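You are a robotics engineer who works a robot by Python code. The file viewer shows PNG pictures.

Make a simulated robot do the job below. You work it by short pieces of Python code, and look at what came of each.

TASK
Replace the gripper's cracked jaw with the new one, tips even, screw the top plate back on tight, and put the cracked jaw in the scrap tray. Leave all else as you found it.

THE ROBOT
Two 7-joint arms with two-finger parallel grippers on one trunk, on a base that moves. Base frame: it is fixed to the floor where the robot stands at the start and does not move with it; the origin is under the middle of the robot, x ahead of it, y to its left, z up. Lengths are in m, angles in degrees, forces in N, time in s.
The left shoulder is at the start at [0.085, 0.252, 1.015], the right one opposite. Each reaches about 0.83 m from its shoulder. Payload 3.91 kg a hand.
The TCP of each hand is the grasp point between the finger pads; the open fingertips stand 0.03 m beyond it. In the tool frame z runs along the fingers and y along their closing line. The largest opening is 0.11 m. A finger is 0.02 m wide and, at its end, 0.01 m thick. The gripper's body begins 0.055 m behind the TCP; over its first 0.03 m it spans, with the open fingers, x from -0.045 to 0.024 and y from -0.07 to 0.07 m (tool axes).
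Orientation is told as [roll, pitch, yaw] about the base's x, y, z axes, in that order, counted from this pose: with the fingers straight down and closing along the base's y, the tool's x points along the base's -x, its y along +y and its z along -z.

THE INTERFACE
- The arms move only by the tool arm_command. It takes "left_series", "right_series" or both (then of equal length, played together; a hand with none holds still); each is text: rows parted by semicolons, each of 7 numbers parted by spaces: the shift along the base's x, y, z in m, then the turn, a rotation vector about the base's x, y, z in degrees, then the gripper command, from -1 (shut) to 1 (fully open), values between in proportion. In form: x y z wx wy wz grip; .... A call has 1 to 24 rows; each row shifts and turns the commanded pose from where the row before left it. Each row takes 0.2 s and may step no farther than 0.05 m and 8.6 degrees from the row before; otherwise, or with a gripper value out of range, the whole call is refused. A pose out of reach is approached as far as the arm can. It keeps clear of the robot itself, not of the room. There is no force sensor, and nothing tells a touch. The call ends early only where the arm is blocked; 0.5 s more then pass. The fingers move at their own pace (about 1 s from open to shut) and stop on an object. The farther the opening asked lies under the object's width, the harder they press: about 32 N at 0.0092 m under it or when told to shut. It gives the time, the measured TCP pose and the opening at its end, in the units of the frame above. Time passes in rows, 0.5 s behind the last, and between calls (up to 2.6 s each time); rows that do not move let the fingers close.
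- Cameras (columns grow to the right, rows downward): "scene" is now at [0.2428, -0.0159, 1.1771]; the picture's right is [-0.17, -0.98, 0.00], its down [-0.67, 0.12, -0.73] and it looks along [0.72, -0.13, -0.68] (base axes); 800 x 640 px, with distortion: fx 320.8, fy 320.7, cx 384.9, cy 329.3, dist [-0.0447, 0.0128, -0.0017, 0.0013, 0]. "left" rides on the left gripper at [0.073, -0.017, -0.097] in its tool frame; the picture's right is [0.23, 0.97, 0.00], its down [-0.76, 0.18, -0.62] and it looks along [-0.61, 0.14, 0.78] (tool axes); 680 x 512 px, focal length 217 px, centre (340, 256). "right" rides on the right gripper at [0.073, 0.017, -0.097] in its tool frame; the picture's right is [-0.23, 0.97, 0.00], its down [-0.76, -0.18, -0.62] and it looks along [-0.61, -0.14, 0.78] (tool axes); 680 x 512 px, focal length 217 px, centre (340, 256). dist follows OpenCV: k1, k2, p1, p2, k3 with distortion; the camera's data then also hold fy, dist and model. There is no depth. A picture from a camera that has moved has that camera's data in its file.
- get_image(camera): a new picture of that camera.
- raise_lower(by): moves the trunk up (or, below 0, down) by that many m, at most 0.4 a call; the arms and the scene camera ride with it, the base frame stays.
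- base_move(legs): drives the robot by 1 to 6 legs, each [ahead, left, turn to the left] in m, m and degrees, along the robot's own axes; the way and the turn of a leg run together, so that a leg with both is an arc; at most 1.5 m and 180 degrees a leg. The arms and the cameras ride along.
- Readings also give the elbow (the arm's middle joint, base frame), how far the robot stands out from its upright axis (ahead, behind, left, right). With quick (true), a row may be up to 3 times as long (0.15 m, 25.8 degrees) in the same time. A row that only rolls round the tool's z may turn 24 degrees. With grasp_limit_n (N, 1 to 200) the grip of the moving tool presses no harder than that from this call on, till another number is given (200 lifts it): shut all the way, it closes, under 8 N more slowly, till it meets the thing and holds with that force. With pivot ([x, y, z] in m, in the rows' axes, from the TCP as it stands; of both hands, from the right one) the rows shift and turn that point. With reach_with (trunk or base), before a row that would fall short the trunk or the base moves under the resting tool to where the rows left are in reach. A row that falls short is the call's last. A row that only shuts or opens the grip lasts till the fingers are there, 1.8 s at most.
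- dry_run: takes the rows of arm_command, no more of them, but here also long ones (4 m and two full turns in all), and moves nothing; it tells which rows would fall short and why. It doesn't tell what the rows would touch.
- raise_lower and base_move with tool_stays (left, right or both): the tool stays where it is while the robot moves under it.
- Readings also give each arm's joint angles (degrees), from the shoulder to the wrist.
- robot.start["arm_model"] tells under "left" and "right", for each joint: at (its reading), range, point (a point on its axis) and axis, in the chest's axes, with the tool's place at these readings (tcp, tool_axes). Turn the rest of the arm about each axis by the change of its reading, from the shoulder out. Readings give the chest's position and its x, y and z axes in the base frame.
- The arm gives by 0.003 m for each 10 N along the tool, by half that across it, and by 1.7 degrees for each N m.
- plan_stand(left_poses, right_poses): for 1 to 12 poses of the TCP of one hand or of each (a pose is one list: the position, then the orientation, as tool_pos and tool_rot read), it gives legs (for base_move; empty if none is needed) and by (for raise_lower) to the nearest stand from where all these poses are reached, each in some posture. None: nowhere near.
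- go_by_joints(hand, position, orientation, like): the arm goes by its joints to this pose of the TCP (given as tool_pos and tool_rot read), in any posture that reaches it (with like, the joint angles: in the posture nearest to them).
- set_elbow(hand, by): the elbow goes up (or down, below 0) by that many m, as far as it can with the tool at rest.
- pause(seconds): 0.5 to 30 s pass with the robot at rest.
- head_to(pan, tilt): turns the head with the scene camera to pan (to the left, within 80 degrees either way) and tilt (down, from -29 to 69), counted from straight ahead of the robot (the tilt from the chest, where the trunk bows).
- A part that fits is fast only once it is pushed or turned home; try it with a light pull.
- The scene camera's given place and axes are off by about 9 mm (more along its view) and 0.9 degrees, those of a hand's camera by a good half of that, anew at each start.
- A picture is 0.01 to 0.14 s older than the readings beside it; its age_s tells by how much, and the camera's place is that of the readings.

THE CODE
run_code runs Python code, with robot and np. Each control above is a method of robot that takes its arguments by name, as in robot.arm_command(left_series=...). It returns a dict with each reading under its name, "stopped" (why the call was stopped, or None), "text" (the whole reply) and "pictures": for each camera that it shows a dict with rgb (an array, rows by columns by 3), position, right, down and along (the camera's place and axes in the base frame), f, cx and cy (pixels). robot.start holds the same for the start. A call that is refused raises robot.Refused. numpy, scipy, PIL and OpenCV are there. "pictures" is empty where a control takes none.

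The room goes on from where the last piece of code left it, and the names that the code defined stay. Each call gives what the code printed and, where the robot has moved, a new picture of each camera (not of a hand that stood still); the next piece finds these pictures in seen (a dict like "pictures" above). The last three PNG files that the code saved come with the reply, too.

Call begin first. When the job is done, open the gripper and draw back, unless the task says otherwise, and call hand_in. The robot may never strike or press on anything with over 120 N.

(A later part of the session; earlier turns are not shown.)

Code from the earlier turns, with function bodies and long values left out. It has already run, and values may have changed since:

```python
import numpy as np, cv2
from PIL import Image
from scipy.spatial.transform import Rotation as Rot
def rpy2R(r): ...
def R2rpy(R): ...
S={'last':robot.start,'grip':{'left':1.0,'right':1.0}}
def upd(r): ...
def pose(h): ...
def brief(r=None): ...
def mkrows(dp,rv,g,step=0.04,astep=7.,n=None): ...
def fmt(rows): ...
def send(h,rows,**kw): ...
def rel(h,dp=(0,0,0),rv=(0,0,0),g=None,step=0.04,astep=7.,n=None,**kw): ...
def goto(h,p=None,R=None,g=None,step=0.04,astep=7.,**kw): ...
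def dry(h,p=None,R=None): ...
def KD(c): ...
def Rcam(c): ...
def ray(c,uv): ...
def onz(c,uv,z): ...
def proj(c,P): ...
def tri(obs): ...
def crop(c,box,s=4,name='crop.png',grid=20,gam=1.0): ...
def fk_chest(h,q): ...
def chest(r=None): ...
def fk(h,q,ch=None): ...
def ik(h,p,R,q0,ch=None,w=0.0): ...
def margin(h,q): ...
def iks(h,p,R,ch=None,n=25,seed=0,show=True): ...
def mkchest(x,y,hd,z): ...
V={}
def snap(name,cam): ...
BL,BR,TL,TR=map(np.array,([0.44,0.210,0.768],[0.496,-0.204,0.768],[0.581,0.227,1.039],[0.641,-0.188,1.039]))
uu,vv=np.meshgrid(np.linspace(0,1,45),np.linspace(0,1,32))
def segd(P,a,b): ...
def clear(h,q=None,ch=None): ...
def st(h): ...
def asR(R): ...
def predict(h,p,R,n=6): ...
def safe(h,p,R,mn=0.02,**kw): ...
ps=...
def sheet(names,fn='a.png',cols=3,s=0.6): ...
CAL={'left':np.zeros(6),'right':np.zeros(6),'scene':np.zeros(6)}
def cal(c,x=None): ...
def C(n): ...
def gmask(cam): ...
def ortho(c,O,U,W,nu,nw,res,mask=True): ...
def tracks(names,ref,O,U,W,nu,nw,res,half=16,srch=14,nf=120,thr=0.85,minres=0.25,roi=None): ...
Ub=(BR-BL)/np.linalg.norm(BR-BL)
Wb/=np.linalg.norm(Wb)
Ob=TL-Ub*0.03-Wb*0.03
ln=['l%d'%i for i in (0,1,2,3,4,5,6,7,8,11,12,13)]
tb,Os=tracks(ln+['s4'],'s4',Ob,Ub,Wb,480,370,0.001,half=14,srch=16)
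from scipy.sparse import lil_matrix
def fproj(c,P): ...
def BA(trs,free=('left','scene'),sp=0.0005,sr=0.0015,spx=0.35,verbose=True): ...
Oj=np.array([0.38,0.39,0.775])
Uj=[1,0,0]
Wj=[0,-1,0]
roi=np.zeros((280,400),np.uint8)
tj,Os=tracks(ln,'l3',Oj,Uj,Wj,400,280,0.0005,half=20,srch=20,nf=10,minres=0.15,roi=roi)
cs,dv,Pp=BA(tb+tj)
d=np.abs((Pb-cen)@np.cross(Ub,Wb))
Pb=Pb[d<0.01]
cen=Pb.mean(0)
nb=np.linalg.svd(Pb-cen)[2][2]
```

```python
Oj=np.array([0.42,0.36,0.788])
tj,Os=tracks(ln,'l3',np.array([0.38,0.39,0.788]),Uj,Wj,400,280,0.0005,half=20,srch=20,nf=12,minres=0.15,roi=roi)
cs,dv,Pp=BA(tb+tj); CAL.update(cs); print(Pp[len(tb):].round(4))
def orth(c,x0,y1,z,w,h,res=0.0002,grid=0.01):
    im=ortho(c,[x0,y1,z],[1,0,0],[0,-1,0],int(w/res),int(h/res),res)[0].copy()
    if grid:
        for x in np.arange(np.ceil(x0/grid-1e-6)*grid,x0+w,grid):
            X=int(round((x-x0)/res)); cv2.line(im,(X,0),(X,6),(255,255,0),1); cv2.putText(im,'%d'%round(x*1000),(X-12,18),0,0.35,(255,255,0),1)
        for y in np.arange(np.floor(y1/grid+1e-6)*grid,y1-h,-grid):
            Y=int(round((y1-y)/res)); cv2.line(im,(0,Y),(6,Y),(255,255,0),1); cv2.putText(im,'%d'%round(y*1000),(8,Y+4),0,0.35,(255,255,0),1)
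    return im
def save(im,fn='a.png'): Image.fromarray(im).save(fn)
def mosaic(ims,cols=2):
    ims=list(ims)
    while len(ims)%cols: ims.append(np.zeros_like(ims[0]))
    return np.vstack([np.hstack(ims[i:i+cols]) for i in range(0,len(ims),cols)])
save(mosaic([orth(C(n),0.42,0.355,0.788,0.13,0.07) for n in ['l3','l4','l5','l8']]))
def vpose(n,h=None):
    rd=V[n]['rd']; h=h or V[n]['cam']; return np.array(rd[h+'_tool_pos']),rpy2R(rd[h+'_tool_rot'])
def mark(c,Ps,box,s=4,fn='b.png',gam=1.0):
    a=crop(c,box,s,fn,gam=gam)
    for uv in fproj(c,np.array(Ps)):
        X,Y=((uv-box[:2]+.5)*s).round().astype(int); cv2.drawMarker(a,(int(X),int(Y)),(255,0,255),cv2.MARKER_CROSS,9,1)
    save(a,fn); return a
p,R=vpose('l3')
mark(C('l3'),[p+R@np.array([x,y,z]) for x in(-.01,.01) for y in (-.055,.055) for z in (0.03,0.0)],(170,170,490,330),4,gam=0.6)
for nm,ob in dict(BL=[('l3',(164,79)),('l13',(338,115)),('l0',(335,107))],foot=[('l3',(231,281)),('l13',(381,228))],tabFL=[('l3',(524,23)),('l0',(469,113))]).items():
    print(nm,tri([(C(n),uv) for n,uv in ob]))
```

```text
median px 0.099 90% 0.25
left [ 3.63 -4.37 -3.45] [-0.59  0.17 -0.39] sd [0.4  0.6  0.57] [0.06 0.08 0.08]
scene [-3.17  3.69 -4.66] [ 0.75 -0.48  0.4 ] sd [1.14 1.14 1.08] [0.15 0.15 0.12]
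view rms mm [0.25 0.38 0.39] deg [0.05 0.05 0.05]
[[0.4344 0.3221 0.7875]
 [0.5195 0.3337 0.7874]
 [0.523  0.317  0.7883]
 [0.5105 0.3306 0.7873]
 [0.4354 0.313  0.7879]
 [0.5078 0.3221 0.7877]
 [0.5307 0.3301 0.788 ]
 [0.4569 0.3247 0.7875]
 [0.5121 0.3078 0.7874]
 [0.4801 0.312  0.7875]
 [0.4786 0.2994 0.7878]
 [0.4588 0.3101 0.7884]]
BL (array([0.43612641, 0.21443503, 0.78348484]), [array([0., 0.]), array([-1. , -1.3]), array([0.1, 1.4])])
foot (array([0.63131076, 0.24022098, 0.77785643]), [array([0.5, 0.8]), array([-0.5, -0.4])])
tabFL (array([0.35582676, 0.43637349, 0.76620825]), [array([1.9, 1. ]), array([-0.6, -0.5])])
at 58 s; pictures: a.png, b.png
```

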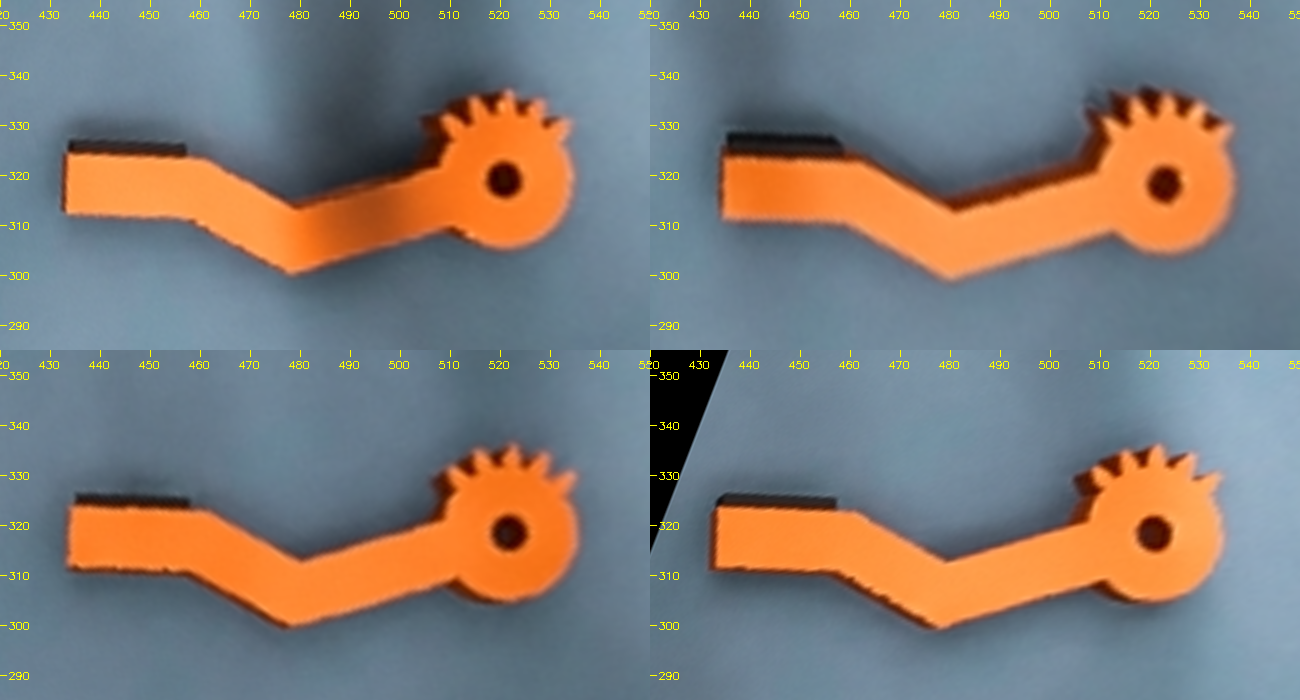

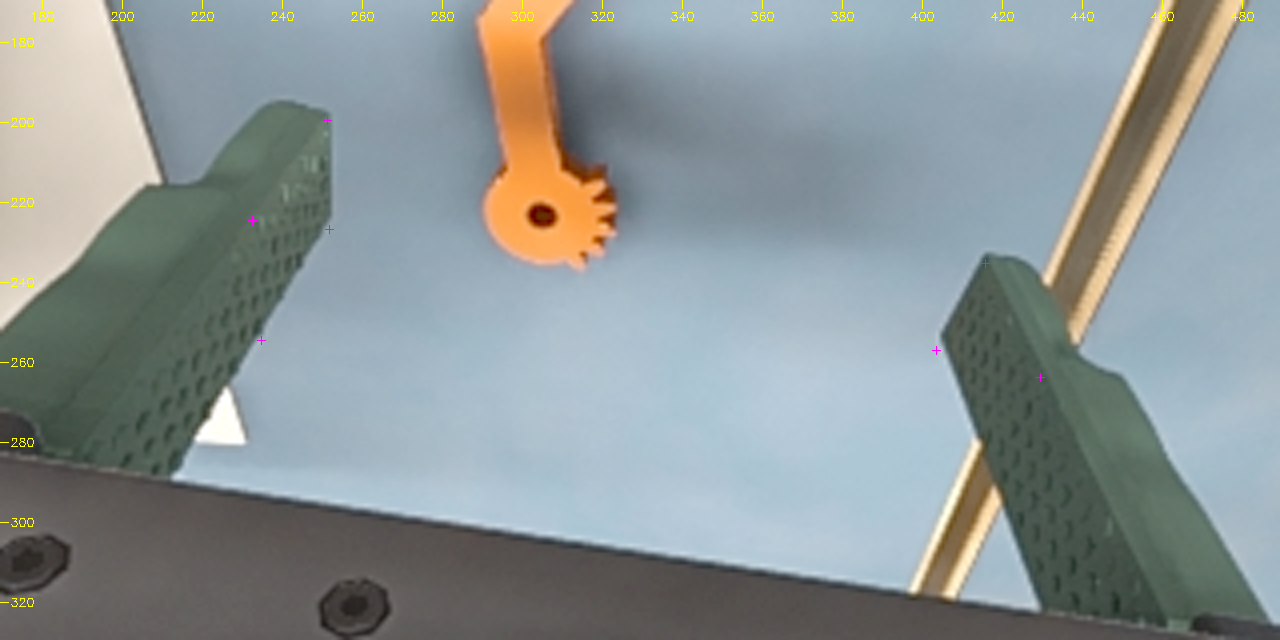

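```python
Pb=Pp[:len(tb)]; d=np.abs((Pb-cen)@nb); Pb=Pb[d<0.002]; cen=Pb.mean(0); nb=np.linalg.svd(Pb-cen)[2][2]
def onpl(c,uv,p,n):
    o,d=ray(c,uv); return o+d*((np.array(p)-o)@n)/(d@n)
TL,TR,BR,BL=[onpl(C('s4'),uv,cen,nb) for uv in [(254,215),(622,313),(510,536),(245,409)]]
print(np.array([TL,TR,BR,BL]).round(4))
BP=((1-vv)[...,None]*((1-uu)[...,None]*BL+uu[...,None]*BR)+vv[...,None]*((1-uu)[...,None]*TL+uu[...,None]*TR)).reshape(-1,3)
Ub=(BR-BL)/np.linalg.norm(BR-BL); Wb=BL-TL; Wb-=Ub*(Wb@Ub); Wb/=np.linalg.norm(Wb); Ob=TL-Ub*0.03-Wb*0.03
def G(w): return float(np.clip(-1+2*w/0.11,-1,1))
safe('left',[0.48,0.33,0.98],[0,0,16],g=G(0.045)); st('left')
safe('left',[0.494,0.3105,0.85],[0,0,16],mn=0.01); st('left'); snap('l14','left')
print(predict('left',[0.494,0.3105,0.813],[0,0,16]))
save(orth(C('l14'),0.42,0.355,0.788,0.13,0.09))
```

```text
[[ 0.5838  0.2352  1.0423]
 [ 0.6429 -0.1781  1.0425]
 [ 0.496  -0.2014  0.7847]
 [ 0.4361  0.2128  0.7833]]
left [0.4802, 0.3298, 0.98] [-0.4, 0.4, 16.0] 0.0446 q [126.5, 88.9, -81.7, 119.3, 97.8, -102.5, 39.2] elb [0.194, 0.4232, 1.1003] {'up': 0.293, 'fore': 0.121, 'wr': 0.099, 'body': 0.051, 'fing': 0.044, 'cam': 0.148}
left [0.4952, 0.3091, 0.8499] [0.3, 0.0, 16.0] 0.0446 q [111.1, 86.1, -90.1, 121.2, 84.4, -82.7, 43.3] elb [0.2111, 0.421, 1.0824] {'up': 0.284, 'fore': 0.038, 'wr': 0.041, 'body': 0.014, 'fing': 0.017, 'cam': 0.073}
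(np.float64(0.012), np.float64(0.00022412090075778397), array([107.54249606,  85.08046648, -93.14539128, 119.62953796,
        81.02827024, -76.79263475,  43.54571013]))
at 61 s; pictures: scene, left, a.png
```

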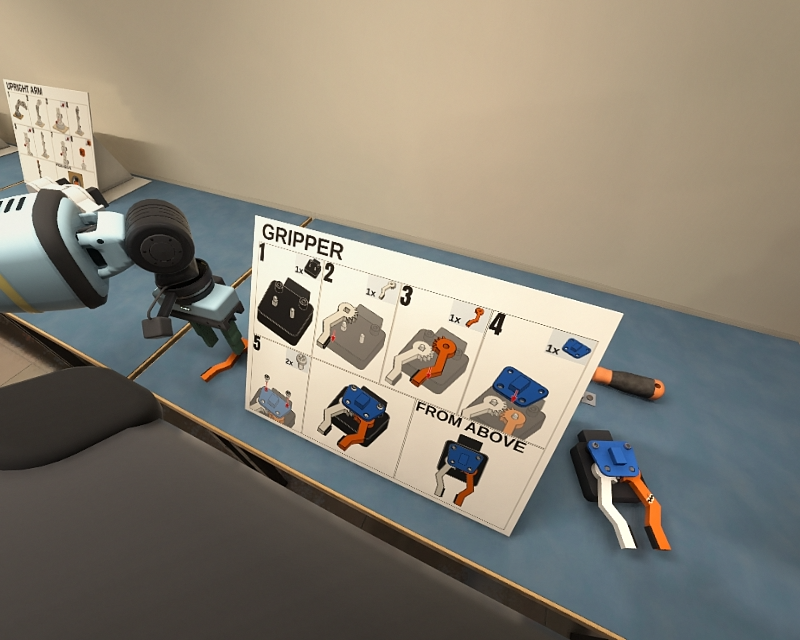

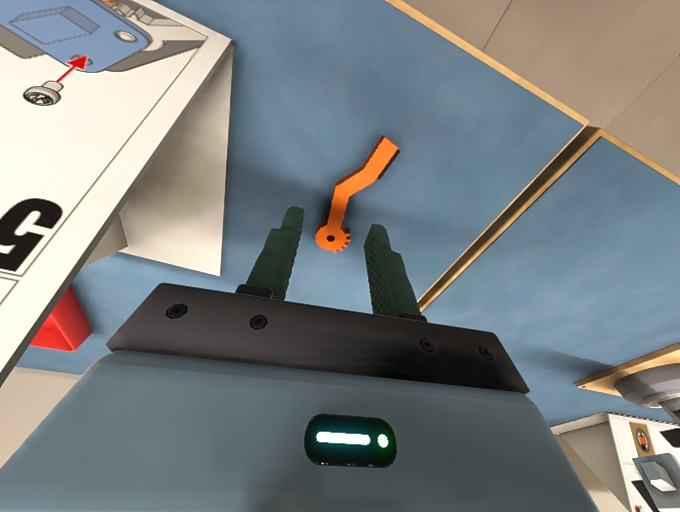

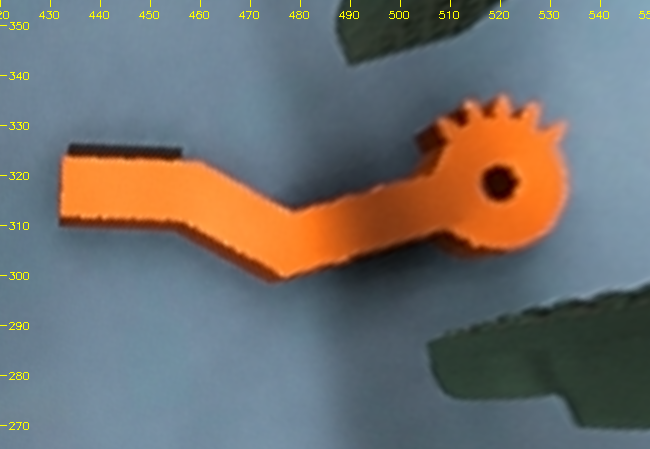

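```python
rel('left',[-0.002,0.001,-0.025],step=0.0125); rel('left',[0,0,-0.0118],step=0.005); st('left'); snap('l15','left')
rel('left',g=-1,n=1,grasp_limit_n=20); rel('left',n=3); st('left'); snap('l16','left')
rel('left',[0,0,0.03],step=0.01); st('left'); snap('l17','left')
save(mosaic([crop(V[n],(280,120,440,290),4,'t.png') for n in ['l15','l16','l17']],3))
```

```text
left [0.4935, 0.3109, 0.8132] [0.3, 0.0, 16.0] 0.0446 q [106.8, 85.2, -92.3, 119.9, 80.8, -77.2, 43.6] elb [0.2159, 0.4206, 1.0768] {'up': 0.281, 'fore': 0.03, 'wr': 0.038, 'body': 0.013, 'fing': 0.025, 'cam': 0.06}
left [0.4932, 0.3108, 0.8133] [0.3, 0.0, 16.0] 0.0112 q [106.8, 85.2, -92.2, 119.9, 80.8, -77.3, 43.6] elb [0.2159, 0.4206, 1.0768] {'up': 0.281, 'fore': 0.03, 'wr': 0.038, 'body': 0.013, 'fing': 0.025, 'cam': 0.061}
left [0.4909, 0.3083, 0.8444] [0.3, 0.0, 16.0] 0.0112 q [108.9, 86.6, -89.1, 121.7, 83.7, -81.7, 43.4] elb [0.207, 0.4229, 1.0828] {'up': 0.285, 'fore': 0.039, 'wr': 0.041, 'body': 0.015, 'fing': 0.017, 'cam': 0.073}
at 67 s; pictures: scene, left, t.png, a.png
```

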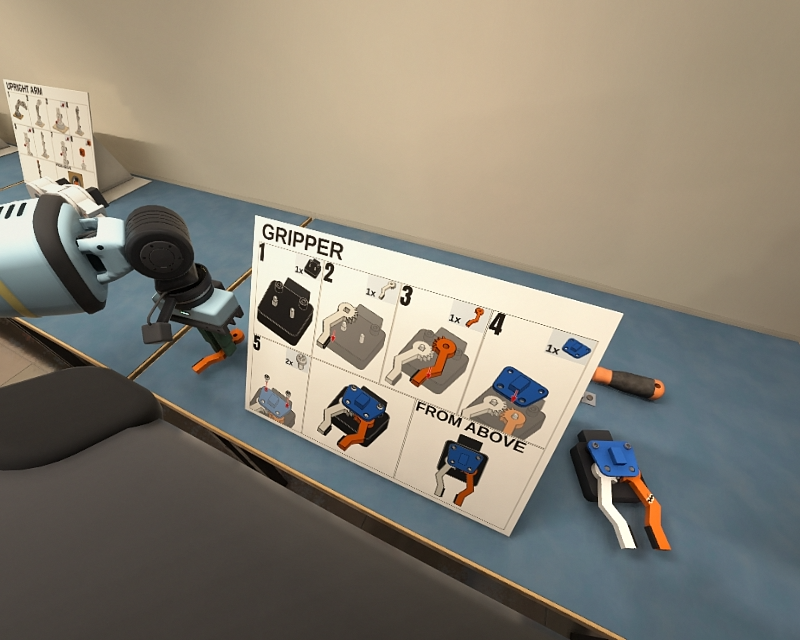

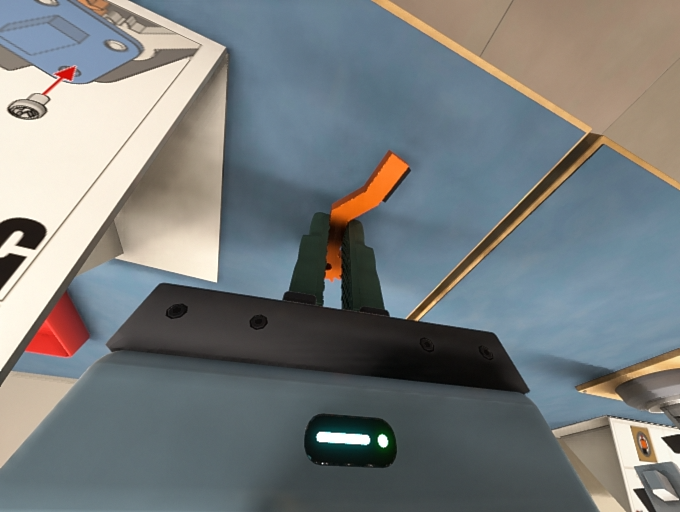

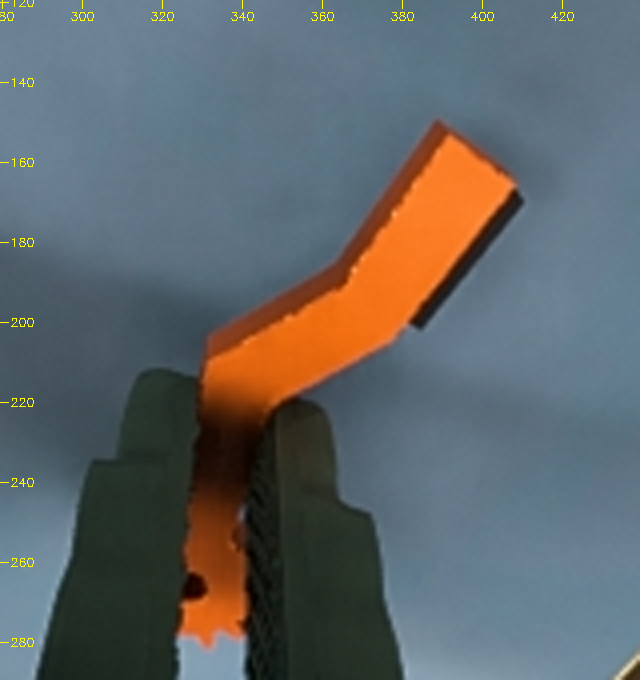

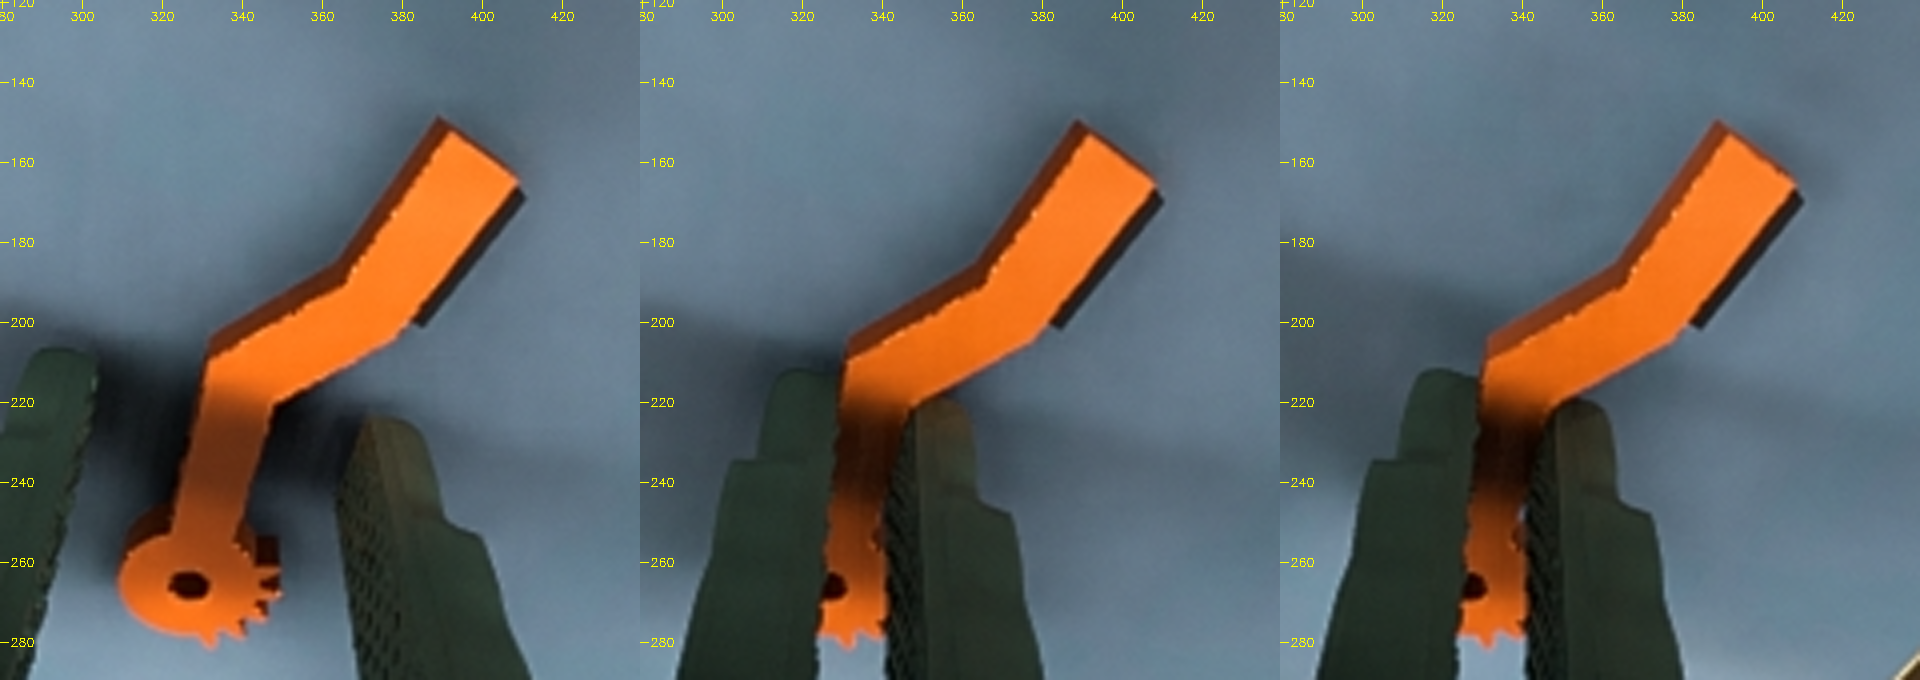

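```python
rel('left',[-0.005,0.02,0.03],step=0.02)
safe('left',[0.47,0.32,1.0],[0,0,16]); st('left')
safe('left',[0.48,0.16,1.05],[0,0,16]); st('left')
safe('right',[0.56,-0.52,1.05],[0,0,8]); st('right')
r=upd(robot.head_to(pan=0,tilt=50))
r=upd(robot.base_move(legs=[[0.01,-0.25,0]])); brief(); st('left'); print(S['last']['stands out'])
```

```text
left [0.4699, 0.3207, 0.9976] [0.4, -0.3, 15.9] 0.0112 q [119.9, 89.4, -71.2, 121.8, 99.6, -105.6, 41.6] elb [0.1911, 0.4168, 1.1005] {'up': 0.294, 'fore': 0.135, 'wr': 0.108, 'body': 0.059, 'fing': 0.048, 'cam': 0.163}
left [0.4791, 0.1584, 1.0528] [-0.1, 0.0, 16.0] 0.0112 q [125.6, 66.7, -68.2, 132.2, 111.3, -108.2, 77.5] elb [0.3174, 0.3983, 1.1376] {'up': 0.248, 'fore': 0.157, 'wr': 0.116, 'body': 0.089, 'fing': 0.073, 'cam': 0.187}
right [0.5609, -0.5185, 1.0501] [0.1, 0.1, 7.8] 0.1102 q [113.4, 85.0, -54.8, 128.3, 108.7, -112.8, 47.2] elb [0.376, -0.7305, 1.1134] {'up': 0.348, 'fore': 0.332, 'wr': 0.319, 'body': 0.274, 'fing': 0.27, 'cam': 0.354}
left [0.5225, -0.0809, 1.0523] [-0.3, -0.1, 16.3] open 0.0112 q [125.5, 66.3, -66.6, 131.8, 111.9, -109.1, 77.7] elb [0.3626, 0.1581, 1.1303]
right [0.6059, -0.7586, 1.0514] [0.0, 0.2, 8.1] open 0.1102 q [113.4, 85.0, -54.8, 128.1, 108.7, -112.9, 47.1] elb [0.4271, -0.9704, 1.1126]
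stopped: None | t 75.9 | base [0.2142, -0.4149, 8.5] chest [0.2681, -0.407, 1.1121] travel [-0.366, 0.148]
left [0.5225, -0.0809, 1.0523] [-0.3, -0.1, 16.3] 0.0112 q [125.5, 66.3, -66.6, 131.8, 111.9, -109.1, 77.7] elb [0.3626, 0.1581, 1.1303] {'up': 0.179, 'fore': 0.149, 'wr': 0.109, 'body': 0.082, 'fing': 0.064, 'cam': 0.178}
[0.4, 0.302, 0.617, 0.651]
at 76 s; pictures: scene, right, left
```

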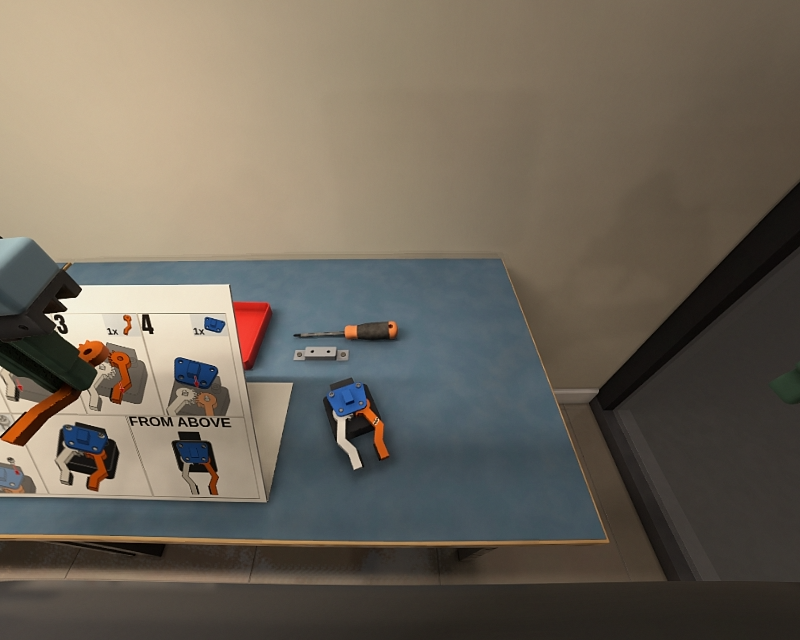

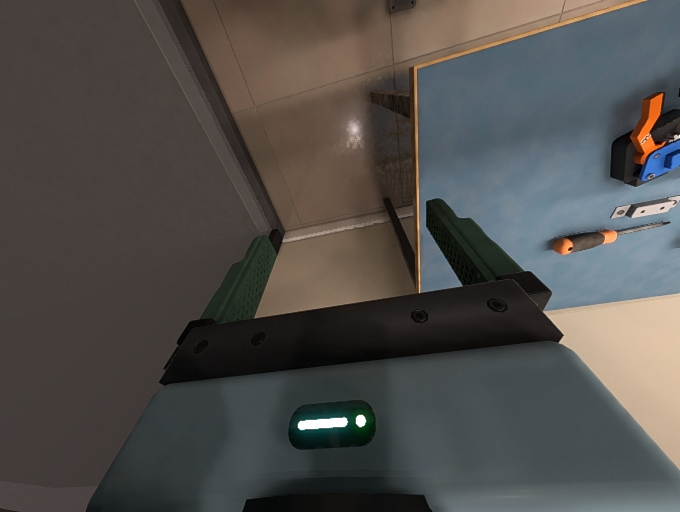

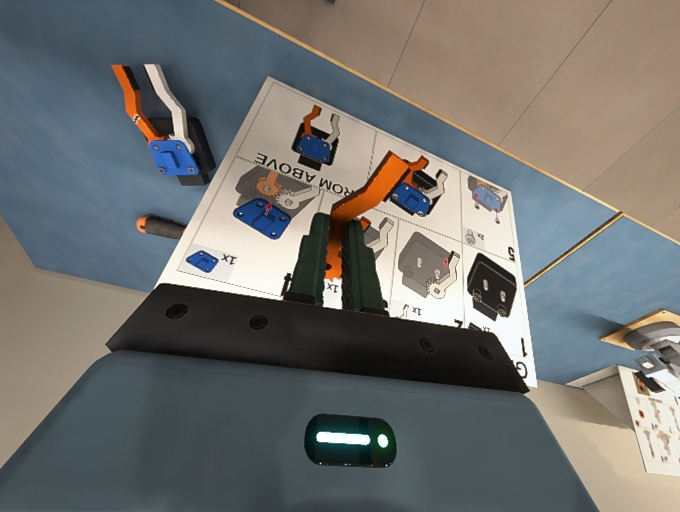

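```python
snap('l18','left'); snap('s5','scene')
t2,_=tracks(['s4','l0','l18','s5'],'s4',Ob,Ub,Wb,480,370,0.001,half=14,srch=16)
for n in ['l0','l18','s5']:
    d=[onpl(C(n),dict(t[1])[n],cen,nb)-t[0] for t in t2 if n in dict(t[1])]
    print(n,len(d),(np.median(d,0)*1000).round(1))
for p,R in [([0.55,-0.30,1.02],[0,0,16]),([0.59,-0.44,0.95],[0,0,30]),([0.59,-0.44,0.82],[0,0,45])]:
    print(p,predict('left',p,R),dry('left',p,R))
```

```text
l0 64 [-0.9 -1.  -1.8]
l18 54 [-0.6 -2.9 -1.7]
s5 54 [ 0.4 -1.9  0.3]
[0.55, -0.3, 1.02] (np.float64(0.062), np.float64(0.0017385830995073782), array([127.270081  ,  24.9962435 , -76.48246722, 124.65350921,
       105.40816546, -99.65439342, 109.49002738])) every row is in reach
[0.59, -0.44, 0.95] (np.float64(0.022), np.float64(0.0030808717276893703), array([121.67482766,   0.73725777, -85.36928161, 102.94788892,
        93.04675712, -94.11931568, 124.10681342])) every row is in reach
[0.59, -0.44, 0.82] (np.float64(-0.026), np.float64(0.0035666408026406894), array([105.44687364,   1.06769686, -92.86524409, 100.98878049,
        75.48942719, -89.73857851, 137.02143411])) every row is in reach
at 76 s; pictures: scene
```

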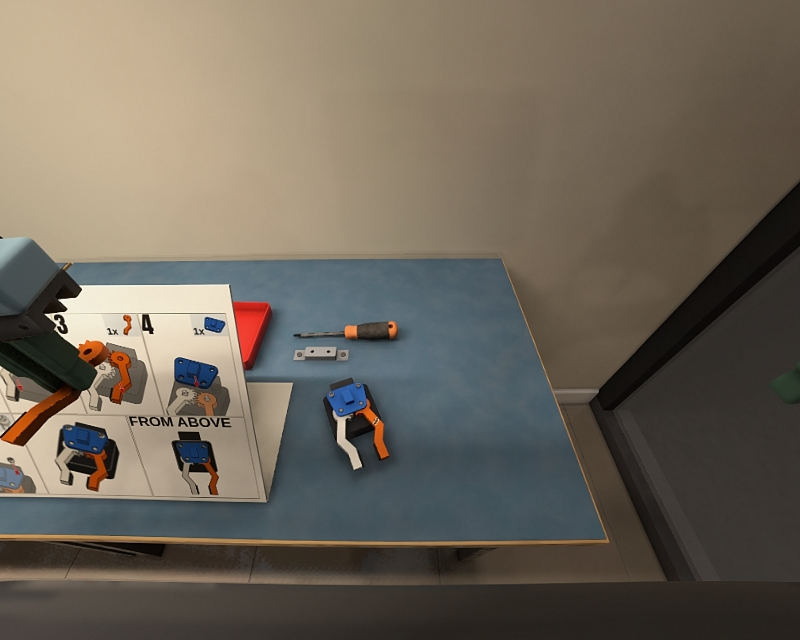

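```python
safe('left',[0.56,-0.30,1.02],[0,0,16]); st('left')
r=upd(robot.set_elbow(hand='left',by=0.12)); st('left'); print(r['text'][-300:])
for p,R in [([0.59,-0.45,0.95],[0,0,30]),([0.59,-0.45,0.82],[0,0,45])]:
    print(p,predict('left',p,R),dry('left',p,R))
```

```text
left [0.5618, -0.3016, 1.0196] [0.0, -0.1, 15.7] 0.0112 q [130.7, 25.3, -78.7, 122.4, 106.7, -98.0, 106.7] elb [0.5349, 0.0029, 1.1577] {'up': 0.076, 'fore': 0.071, 'wr': 0.121, 'body': 0.078, 'fing': 0.07, 'cam': 0.201}
left [0.5606, -0.3, 1.0196] [0.2, -0.1, 15.6] 0.0112 q [156.7, 24.6, -104.7, 122.3, 119.5, -75.1, 96.9] elb [0.4925, -0.0091, 1.2732] {'up': 0.199, 'fore': 0.144, 'wr': 0.121, 'body': 0.078, 'fing': 0.069, 'cam': 0.201}
 1.1026]
trunk travel left (down, up): [-0.358, 0.156]
robot x, y, heading: [0.2142, -0.4154, 8.5]
stands out: [0.42, 0.304, 0.429, 0.651]
chest position: [0.269, -0.4078, 1.1034]
chest axes: [[0.8552, 0.1248, -0.5031], [-0.1444, 0.9895, 0.0001], [0.4979, 0.0725, 0.8642]]
head pan, tilt: [0.0, 49.9]
[0.59, -0.45, 0.95] (np.float64(0.083), np.float64(0.0009624348808809398), array([ 149.73548354,   -3.88174825, -108.05041578,  101.42018088,
        117.32866868,  -66.87008628,  116.51642719])) every row is in reach
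[0.59, -0.45, 0.82] (np.float64(0.068), np.float64(0.0019966678639384075), array([ 137.85195286,   -9.65509583, -119.96211431,  100.08282931,
        104.23641352,  -55.64499841,  137.30148979])) every row is in reach
at 79 s; pictures: scene, left
```

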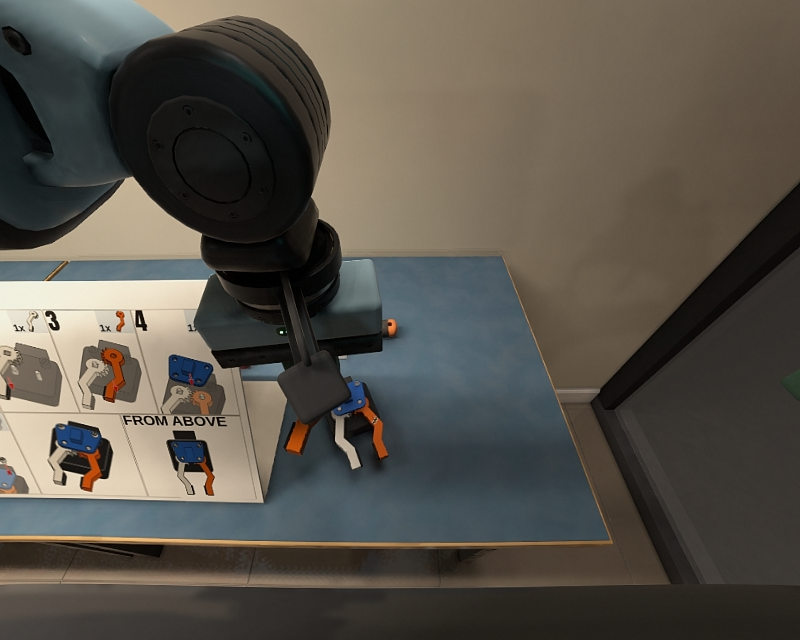

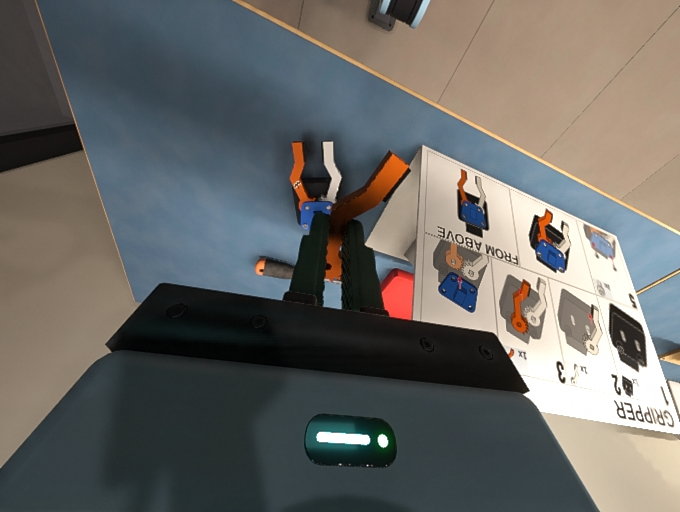

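```python
snap('l19','left')
safe('left',[0.60,-0.45,0.96],[0,0,30]); st('left'); snap('l20','left')
safe('left',[0.60,-0.45,0.89],[0,0,40]); st('left'); snap('l21','left')
safe('left',[0.60,-0.45,0.835],[0,0,40],step=0.02); st('left'); snap('l22','left')
r=upd(robot.pause(seconds=2)); st('left')
```

```text
left [0.6012, -0.4499, 0.9598] [-0.2, 0.1, 30.3] 0.0112 q [147.6, -2.9, -105.3, 99.2, 115.9, -70.7, 115.9] elb [0.5498, -0.157, 1.2385] {'up': 0.151, 'fore': 0.129, 'wr': 0.226, 'body': 0.184, 'fing': 0.196, 'cam': 0.304}
left [0.5984, -0.4506, 0.8901] [-0.1, 0.0, 40.1] 0.0112 q [143.1, -6.0, -112.8, 100.3, 110.4, -62.7, 128.4] elb [0.5637, -0.1728, 1.2117] {'up': 0.121, 'fore': 0.096, 'wr': 0.217, 'body': 0.179, 'fing': 0.197, 'cam': 0.299}
left [0.5992, -0.4526, 0.8346] [-0.1, 0.1, 39.9] 0.0112 q [137.7, -8.3, -117.4, 98.9, 104.8, -58.7, 130.4] elb [0.5703, -0.1845, 1.1785] {'up': 0.088, 'fore': 0.067, 'wr': 0.214, 'body': 0.178, 'fing': 0.198, 'cam': 0.293}
left [0.5994, -0.4524, 0.8346] [-0.1, 0.1, 39.9] 0.0112 q [137.6, -8.3, -117.4, 98.9, 104.8, -58.7, 130.4] elb [0.5703, -0.1845, 1.1785] {'up': 0.088, 'fore': 0.067, 'wr': 0.214, 'body': 0.178, 'fing': 0.197, 'cam': 0.293}
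at 84 s; pictures: scene, left
```

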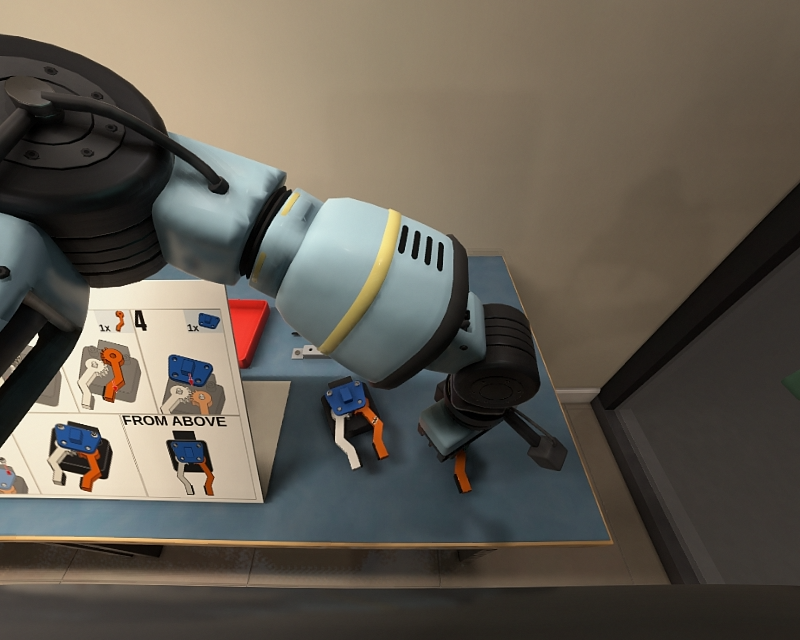

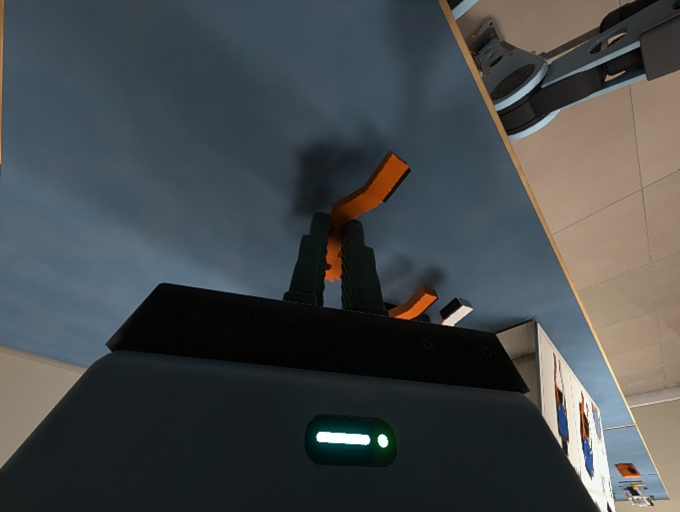

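```python
rel('left',[0,0,-0.017],step=0.008); st('left')
goto('left',[*pose('left')[0][:2],0.8133],step=0.003); st('left'); snap('l23','left')
rel('left',g=G(0.04),n=3); st('left'); snap('l24','left')
rel('left',[0,0,0.06],step=0.02); st('left'); snap('l25','left')
safe('left',[0.60,-0.42,1.0],[0,0,10],g=1); st('left'); snap('l26','left')
save(mosaic([crop(V[n],(280,120,440,290),3,'t.png') for n in ['l23','l24','l25']],3))
```

```text
left [0.5992, -0.4494, 0.8189] [-0.1, 0.1, 39.9] 0.0112 q [136.7, -9.4, -119.9, 98.2, 104.1, -56.3, 130.5] elb [0.5718, -0.1893, 1.1712] {'up': 0.083, 'fore': 0.062, 'wr': 0.212, 'body': 0.176, 'fing': 0.196, 'cam': 0.29}
left [0.5995, -0.4504, 0.813] [0.0, 0.1, 39.9] 0.0112 q [136.1, -9.6, -120.3, 97.9, 103.7, -56.1, 130.6] elb [0.572, -0.1915, 1.1716] {'up': 0.08, 'fore': 0.06, 'wr': 0.211, 'body': 0.176, 'fing': 0.196, 'cam': 0.289}
left [0.6004, -0.4496, 0.8134] [0.0, 0.1, 39.9] 0.0404 q [136.0, -9.6, -120.4, 97.9, 103.7, -56.0, 130.7] elb [0.5726, -0.1917, 1.1643] {'up': 0.079, 'fore': 0.059, 'wr': 0.211, 'body': 0.176, 'fing': 0.196, 'cam': 0.289}
left [0.6007, -0.4512, 0.8714] [0.0, 0.1, 39.9] 0.0404 q [141.7, -6.4, -113.6, 100.1, 108.7, -62.1, 128.9] elb [0.5647, -0.1751, 1.1961] {'up': 0.107, 'fore': 0.084, 'wr': 0.216, 'body': 0.179, 'fing': 0.198, 'cam': 0.298}
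left [0.6003, -0.4187, 1.0015] [0.2, -0.3, 9.7] 0.1096 q [149.3, 3.8, -99.8, 102.3, 116.8, -77.7, 94.5] elb [0.5436, -0.1213, 1.2444] {'up': 0.158, 'fore': 0.137, 'wr': 0.206, 'body': 0.164, 'fing': 0.163, 'cam': 0.27}
at 90 s; pictures: scene, left, t.png, a.png
```

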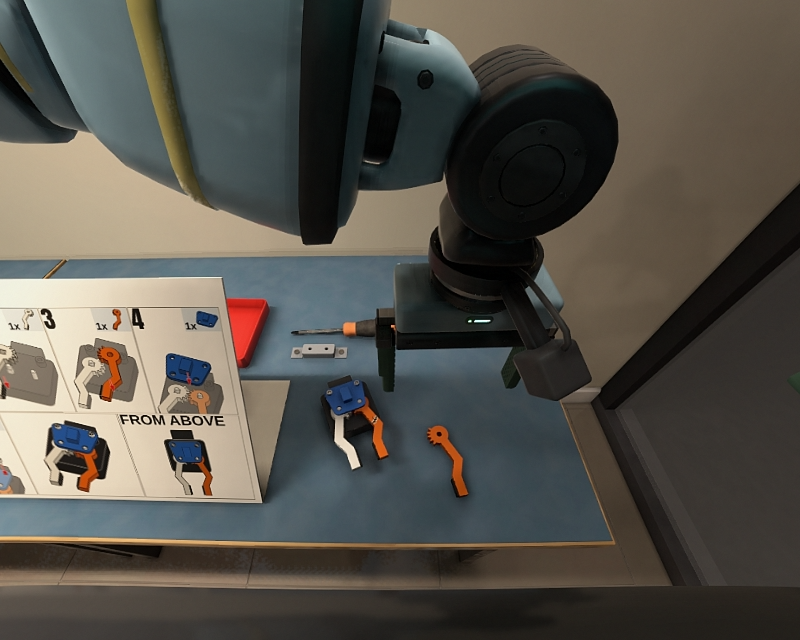

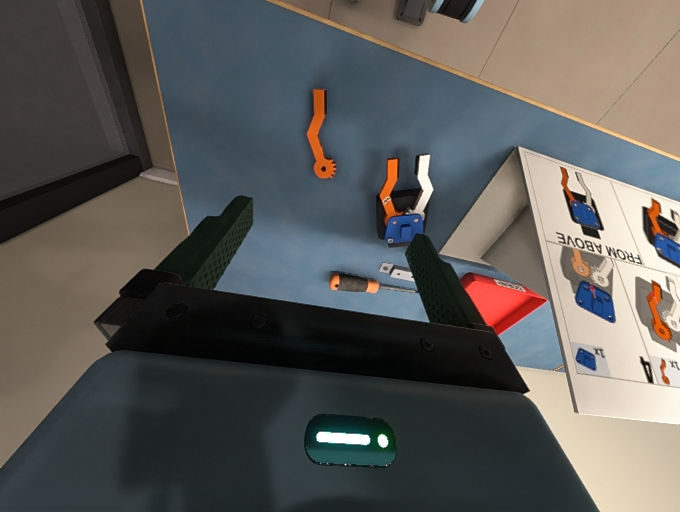

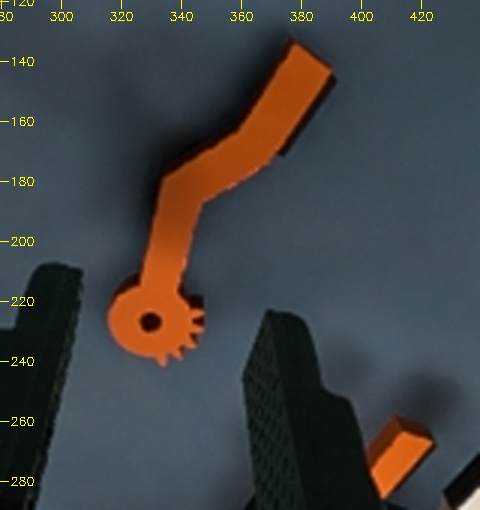

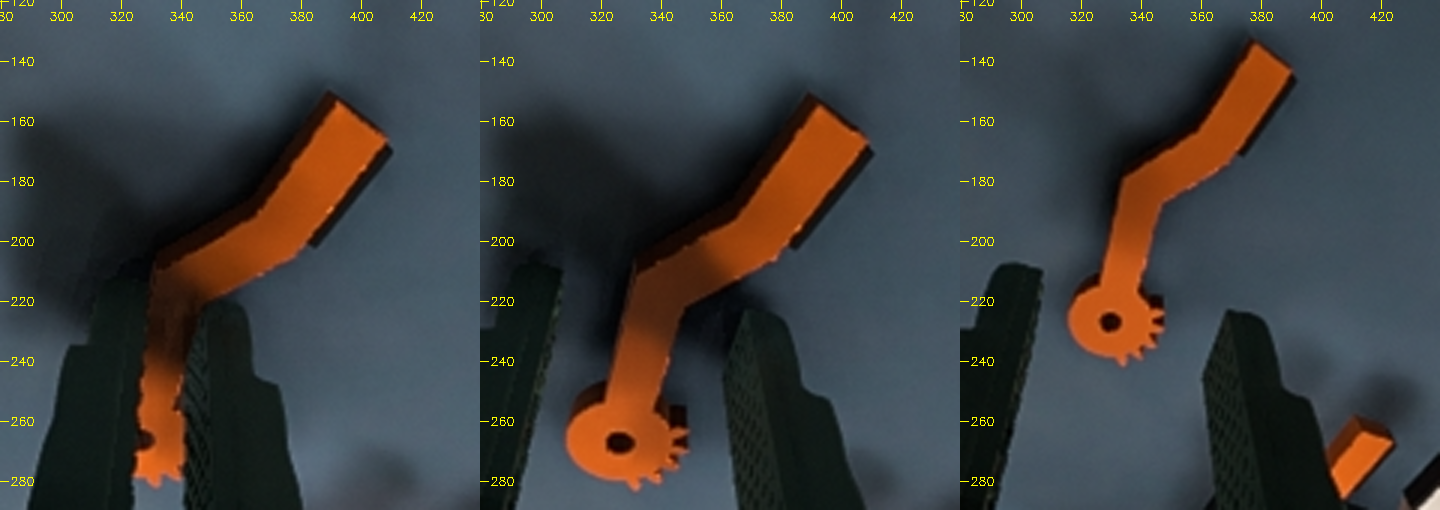

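```python
safe('left',[0.55,-0.1,1.12],[0,0,8]); st('left')
r=upd(robot.base_move(legs=[[0.02,0.105,0]])); brief(); st('left'); st('right')
r=upd(robot.head_to(pan=0,tilt=50))
```

```text
left [0.5486, -0.1009, 1.118] [-0.4, 0.2, 8.2] 0.1096 q [157.6, 58.3, -91.3, 119.7, 123.0, -105.5, 65.7] elb [0.3709, 0.1317, 1.211] {'up': 0.217, 'fore': 0.197, 'wr': 0.154, 'body': 0.137, 'fing': 0.087, 'cam': 0.208}
left [0.5525, 0.0055, 1.1183] [-0.2, 0.2, 8.2] open 0.1096 q [157.6, 58.1, -91.4, 119.6, 123.0, -105.6, 65.9] elb [0.3775, 0.2362, 1.2119]
right [0.6105, -0.6532, 1.051] [0.1, 0.2, 8.2] open 0.1102 q [114.1, 84.0, -51.8, 127.3, 110.3, -115.3, 48.0] elb [0.4385, -0.8674, 1.1006]
stopped: None | t 94.0 | base [0.2196, -0.3093, 8.6] chest [0.2731, -0.301, 1.0985] travel [-0.353, 0.161]
left [0.5525, 0.0055, 1.1183] [-0.2, 0.2, 8.2] 0.1096 q [157.6, 58.1, -91.4, 119.6, 123.0, -105.6, 65.9] elb [0.3775, 0.2362, 1.2119] {'up': 0.203, 'fore': 0.185, 'wr': 0.146, 'body': 0.131, 'fing': 0.071, 'cam': 0.194}
right [0.6105, -0.6532, 1.051] [0.1, 0.2, 8.2] 0.1102 q [114.1, 84.0, -51.8, 127.3, 110.3, -115.3, 48.0] elb [0.4385, -0.8674, 1.1006] {'up': 0.402, 'fore': 0.446, 'wr': 0.441, 'body': 0.402, 'fing': 0.401, 'cam': 0.463}
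at 95 s; pictures: scene, right, left
```

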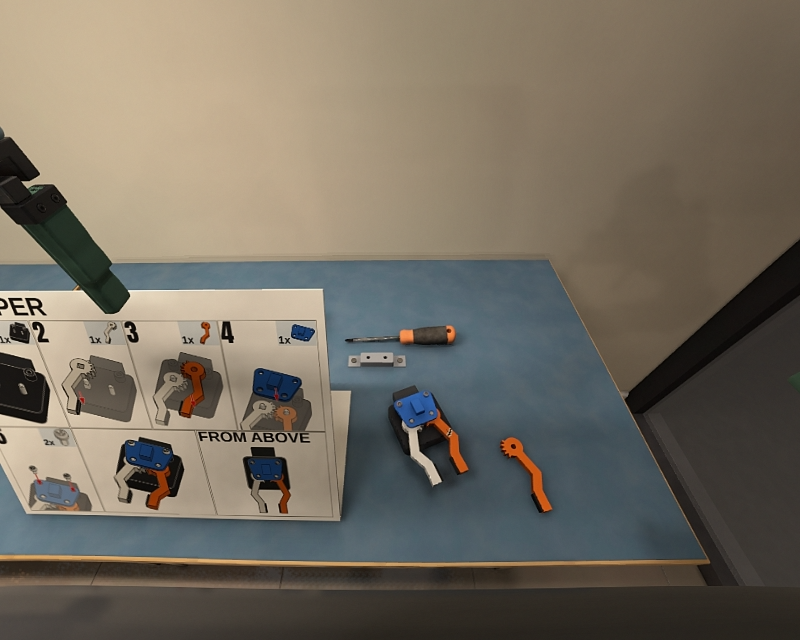

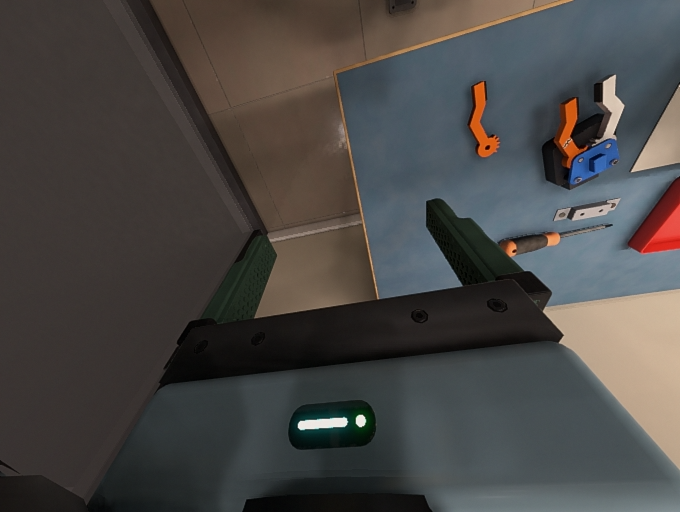

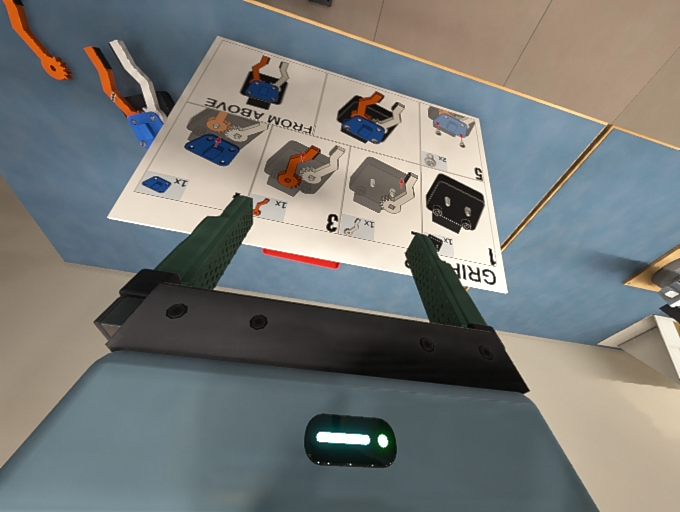

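```python
snap('s6','scene'); snap('l27','left'); snap('r3','right')
ps=[([0.58,-0.38,0.99],[0,0,8]),([0.53,-0.25,1.0],[10,-5,45]),([0.56,-0.33,0.94],[20,0,-20]),([0.62,-0.33,0.895],[0,0,28]),([0.66,-0.31,0.895],[0,0,28]),([0.64,-0.31,0.895],[0,0,80]),
([0.66,-0.32,0.91],[0,0,120]),([0.63,-0.31,0.90],[0,-25,60]),([0.76,-0.30,0.92],[0,0,40]),([0.80,-0.28,0.88],[0,0,98])]
for i,(p,R) in enumerate(ps):
    if safe('right',p,R): st('right'); snap('r%d'%(i+4),'right')
sheet(['r%d'%i for i in range(3,14)])
```

```text
right [0.5811, -0.3763, 0.9901] [-0.1, 0.3, 8.1] 0.1102 q [125.8, 35.6, -75.8, 131.2, 104.9, -100.0, 97.9] elb [0.6371, -0.6722, 1.1188] {'up': 0.392, 'fore': 0.179, 'wr': 0.165, 'body': 0.122, 'fing': 0.12, 'cam': 0.207}
right [0.5284, -0.2505, 0.9979] [9.9, -5.3, 44.7] 0.1102 q [122.4, 15.5, -73.2, 125.0, 99.3, -92.0, 73.9] elb [0.6631, -0.558, 1.1085] {'up': 0.322, 'fore': 0.135, 'wr': 0.105, 'body': 0.087, 'fing': 0.077, 'cam': 0.186}
right [0.5628, -0.3315, 0.9416] [20.2, -0.2, -19.7] 0.1102 q [113.4, 37.3, -76.8, 142.6, 79.9, -85.0, 132.4] elb [0.6331, -0.6849, 1.0649] {'up': 0.393, 'fore': 0.182, 'wr': 0.154, 'body': 0.113, 'fing': 0.07, 'cam': 0.165}
right [0.6192, -0.33, 0.8966] [-0.1, 0.2, 27.9] 0.1102 q [116.3, 28.9, -86.1, 121.9, 88.0, -93.6, 73.2] elb [0.6507, -0.6361, 1.0674] {'up': 0.371, 'fore': 0.089, 'wr': 0.098, 'body': 0.063, 'fing': 0.077, 'cam': 0.146}
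right [0.6606, -0.3107, 0.8937] [-0.1, 0.3, 27.8] 0.1102 q [116.0, 25.8, -85.9, 112.0, 87.3, -93.6, 66.5] elb [0.6532, -0.6193, 1.0656] {'up': 0.361, 'fore': 0.07, 'wr': 0.084, 'body': 0.058, 'fing': 0.071, 'cam': 0.119}
right [0.6394, -0.3084, 0.8957] [0.3, -0.4, 80.2] 0.1102 q [116.8, 25.8, -86.0, 115.8, 88.0, -93.1, 18.0] elb [0.6545, -0.6203, 1.0678] {'up': 0.36, 'fore': 0.069, 'wr': 0.08, 'body': 0.067, 'fing': 0.097, 'cam': 0.168}
right [0.6612, -0.3207, 0.911] [0.0, -0.1, 119.8] 0.1102 q [118.0, 27.4, -85.3, 113.2, 89.4, -94.1, -25.8] elb [0.6506, -0.6259, 1.0778] {'up': 0.366, 'fore': 0.083, 'wr': 0.092, 'body': 0.087, 'fing': 0.134, 'cam': 0.189}
right [0.6312, -0.309, 0.8993] [0.2, -25.0, 59.8] 0.1102 q [107.7, 37.3, -80.8, 132.9, 66.6, -79.3, 43.4] elb [0.6272, -0.6857, 1.032] {'up': 0.388, 'fore': 0.139, 'wr': 0.117, 'body': 0.075, 'fing': 0.069, 'cam': 0.18}
right [0.7587, -0.2997, 0.9208] [-0.1, 0.4, 40.0] 0.1102 q [116.6, 20.5, -81.3, 89.2, 86.3, -97.6, 36.5] elb [0.6582, -0.5879, 1.0742] {'up': 0.341, 'fore': 0.111, 'wr': 0.118, 'body': 0.096, 'fing': 0.114, 'cam': 0.135}
right [0.8014, -0.2815, 0.8797] [0.1, -0.2, 98.0] 0.1102 q [114.4, 15.2, -84.1, 76.0, 83.5, -92.5, -29.3] elb [0.6635, -0.5584, 1.0606] {'up': 0.314, 'fore': 0.121, 'wr': 0.139, 'body': 0.114, 'fing': 0.163, 'cam': 0.214}
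at 114 s; pictures: scene, right, a.png
```

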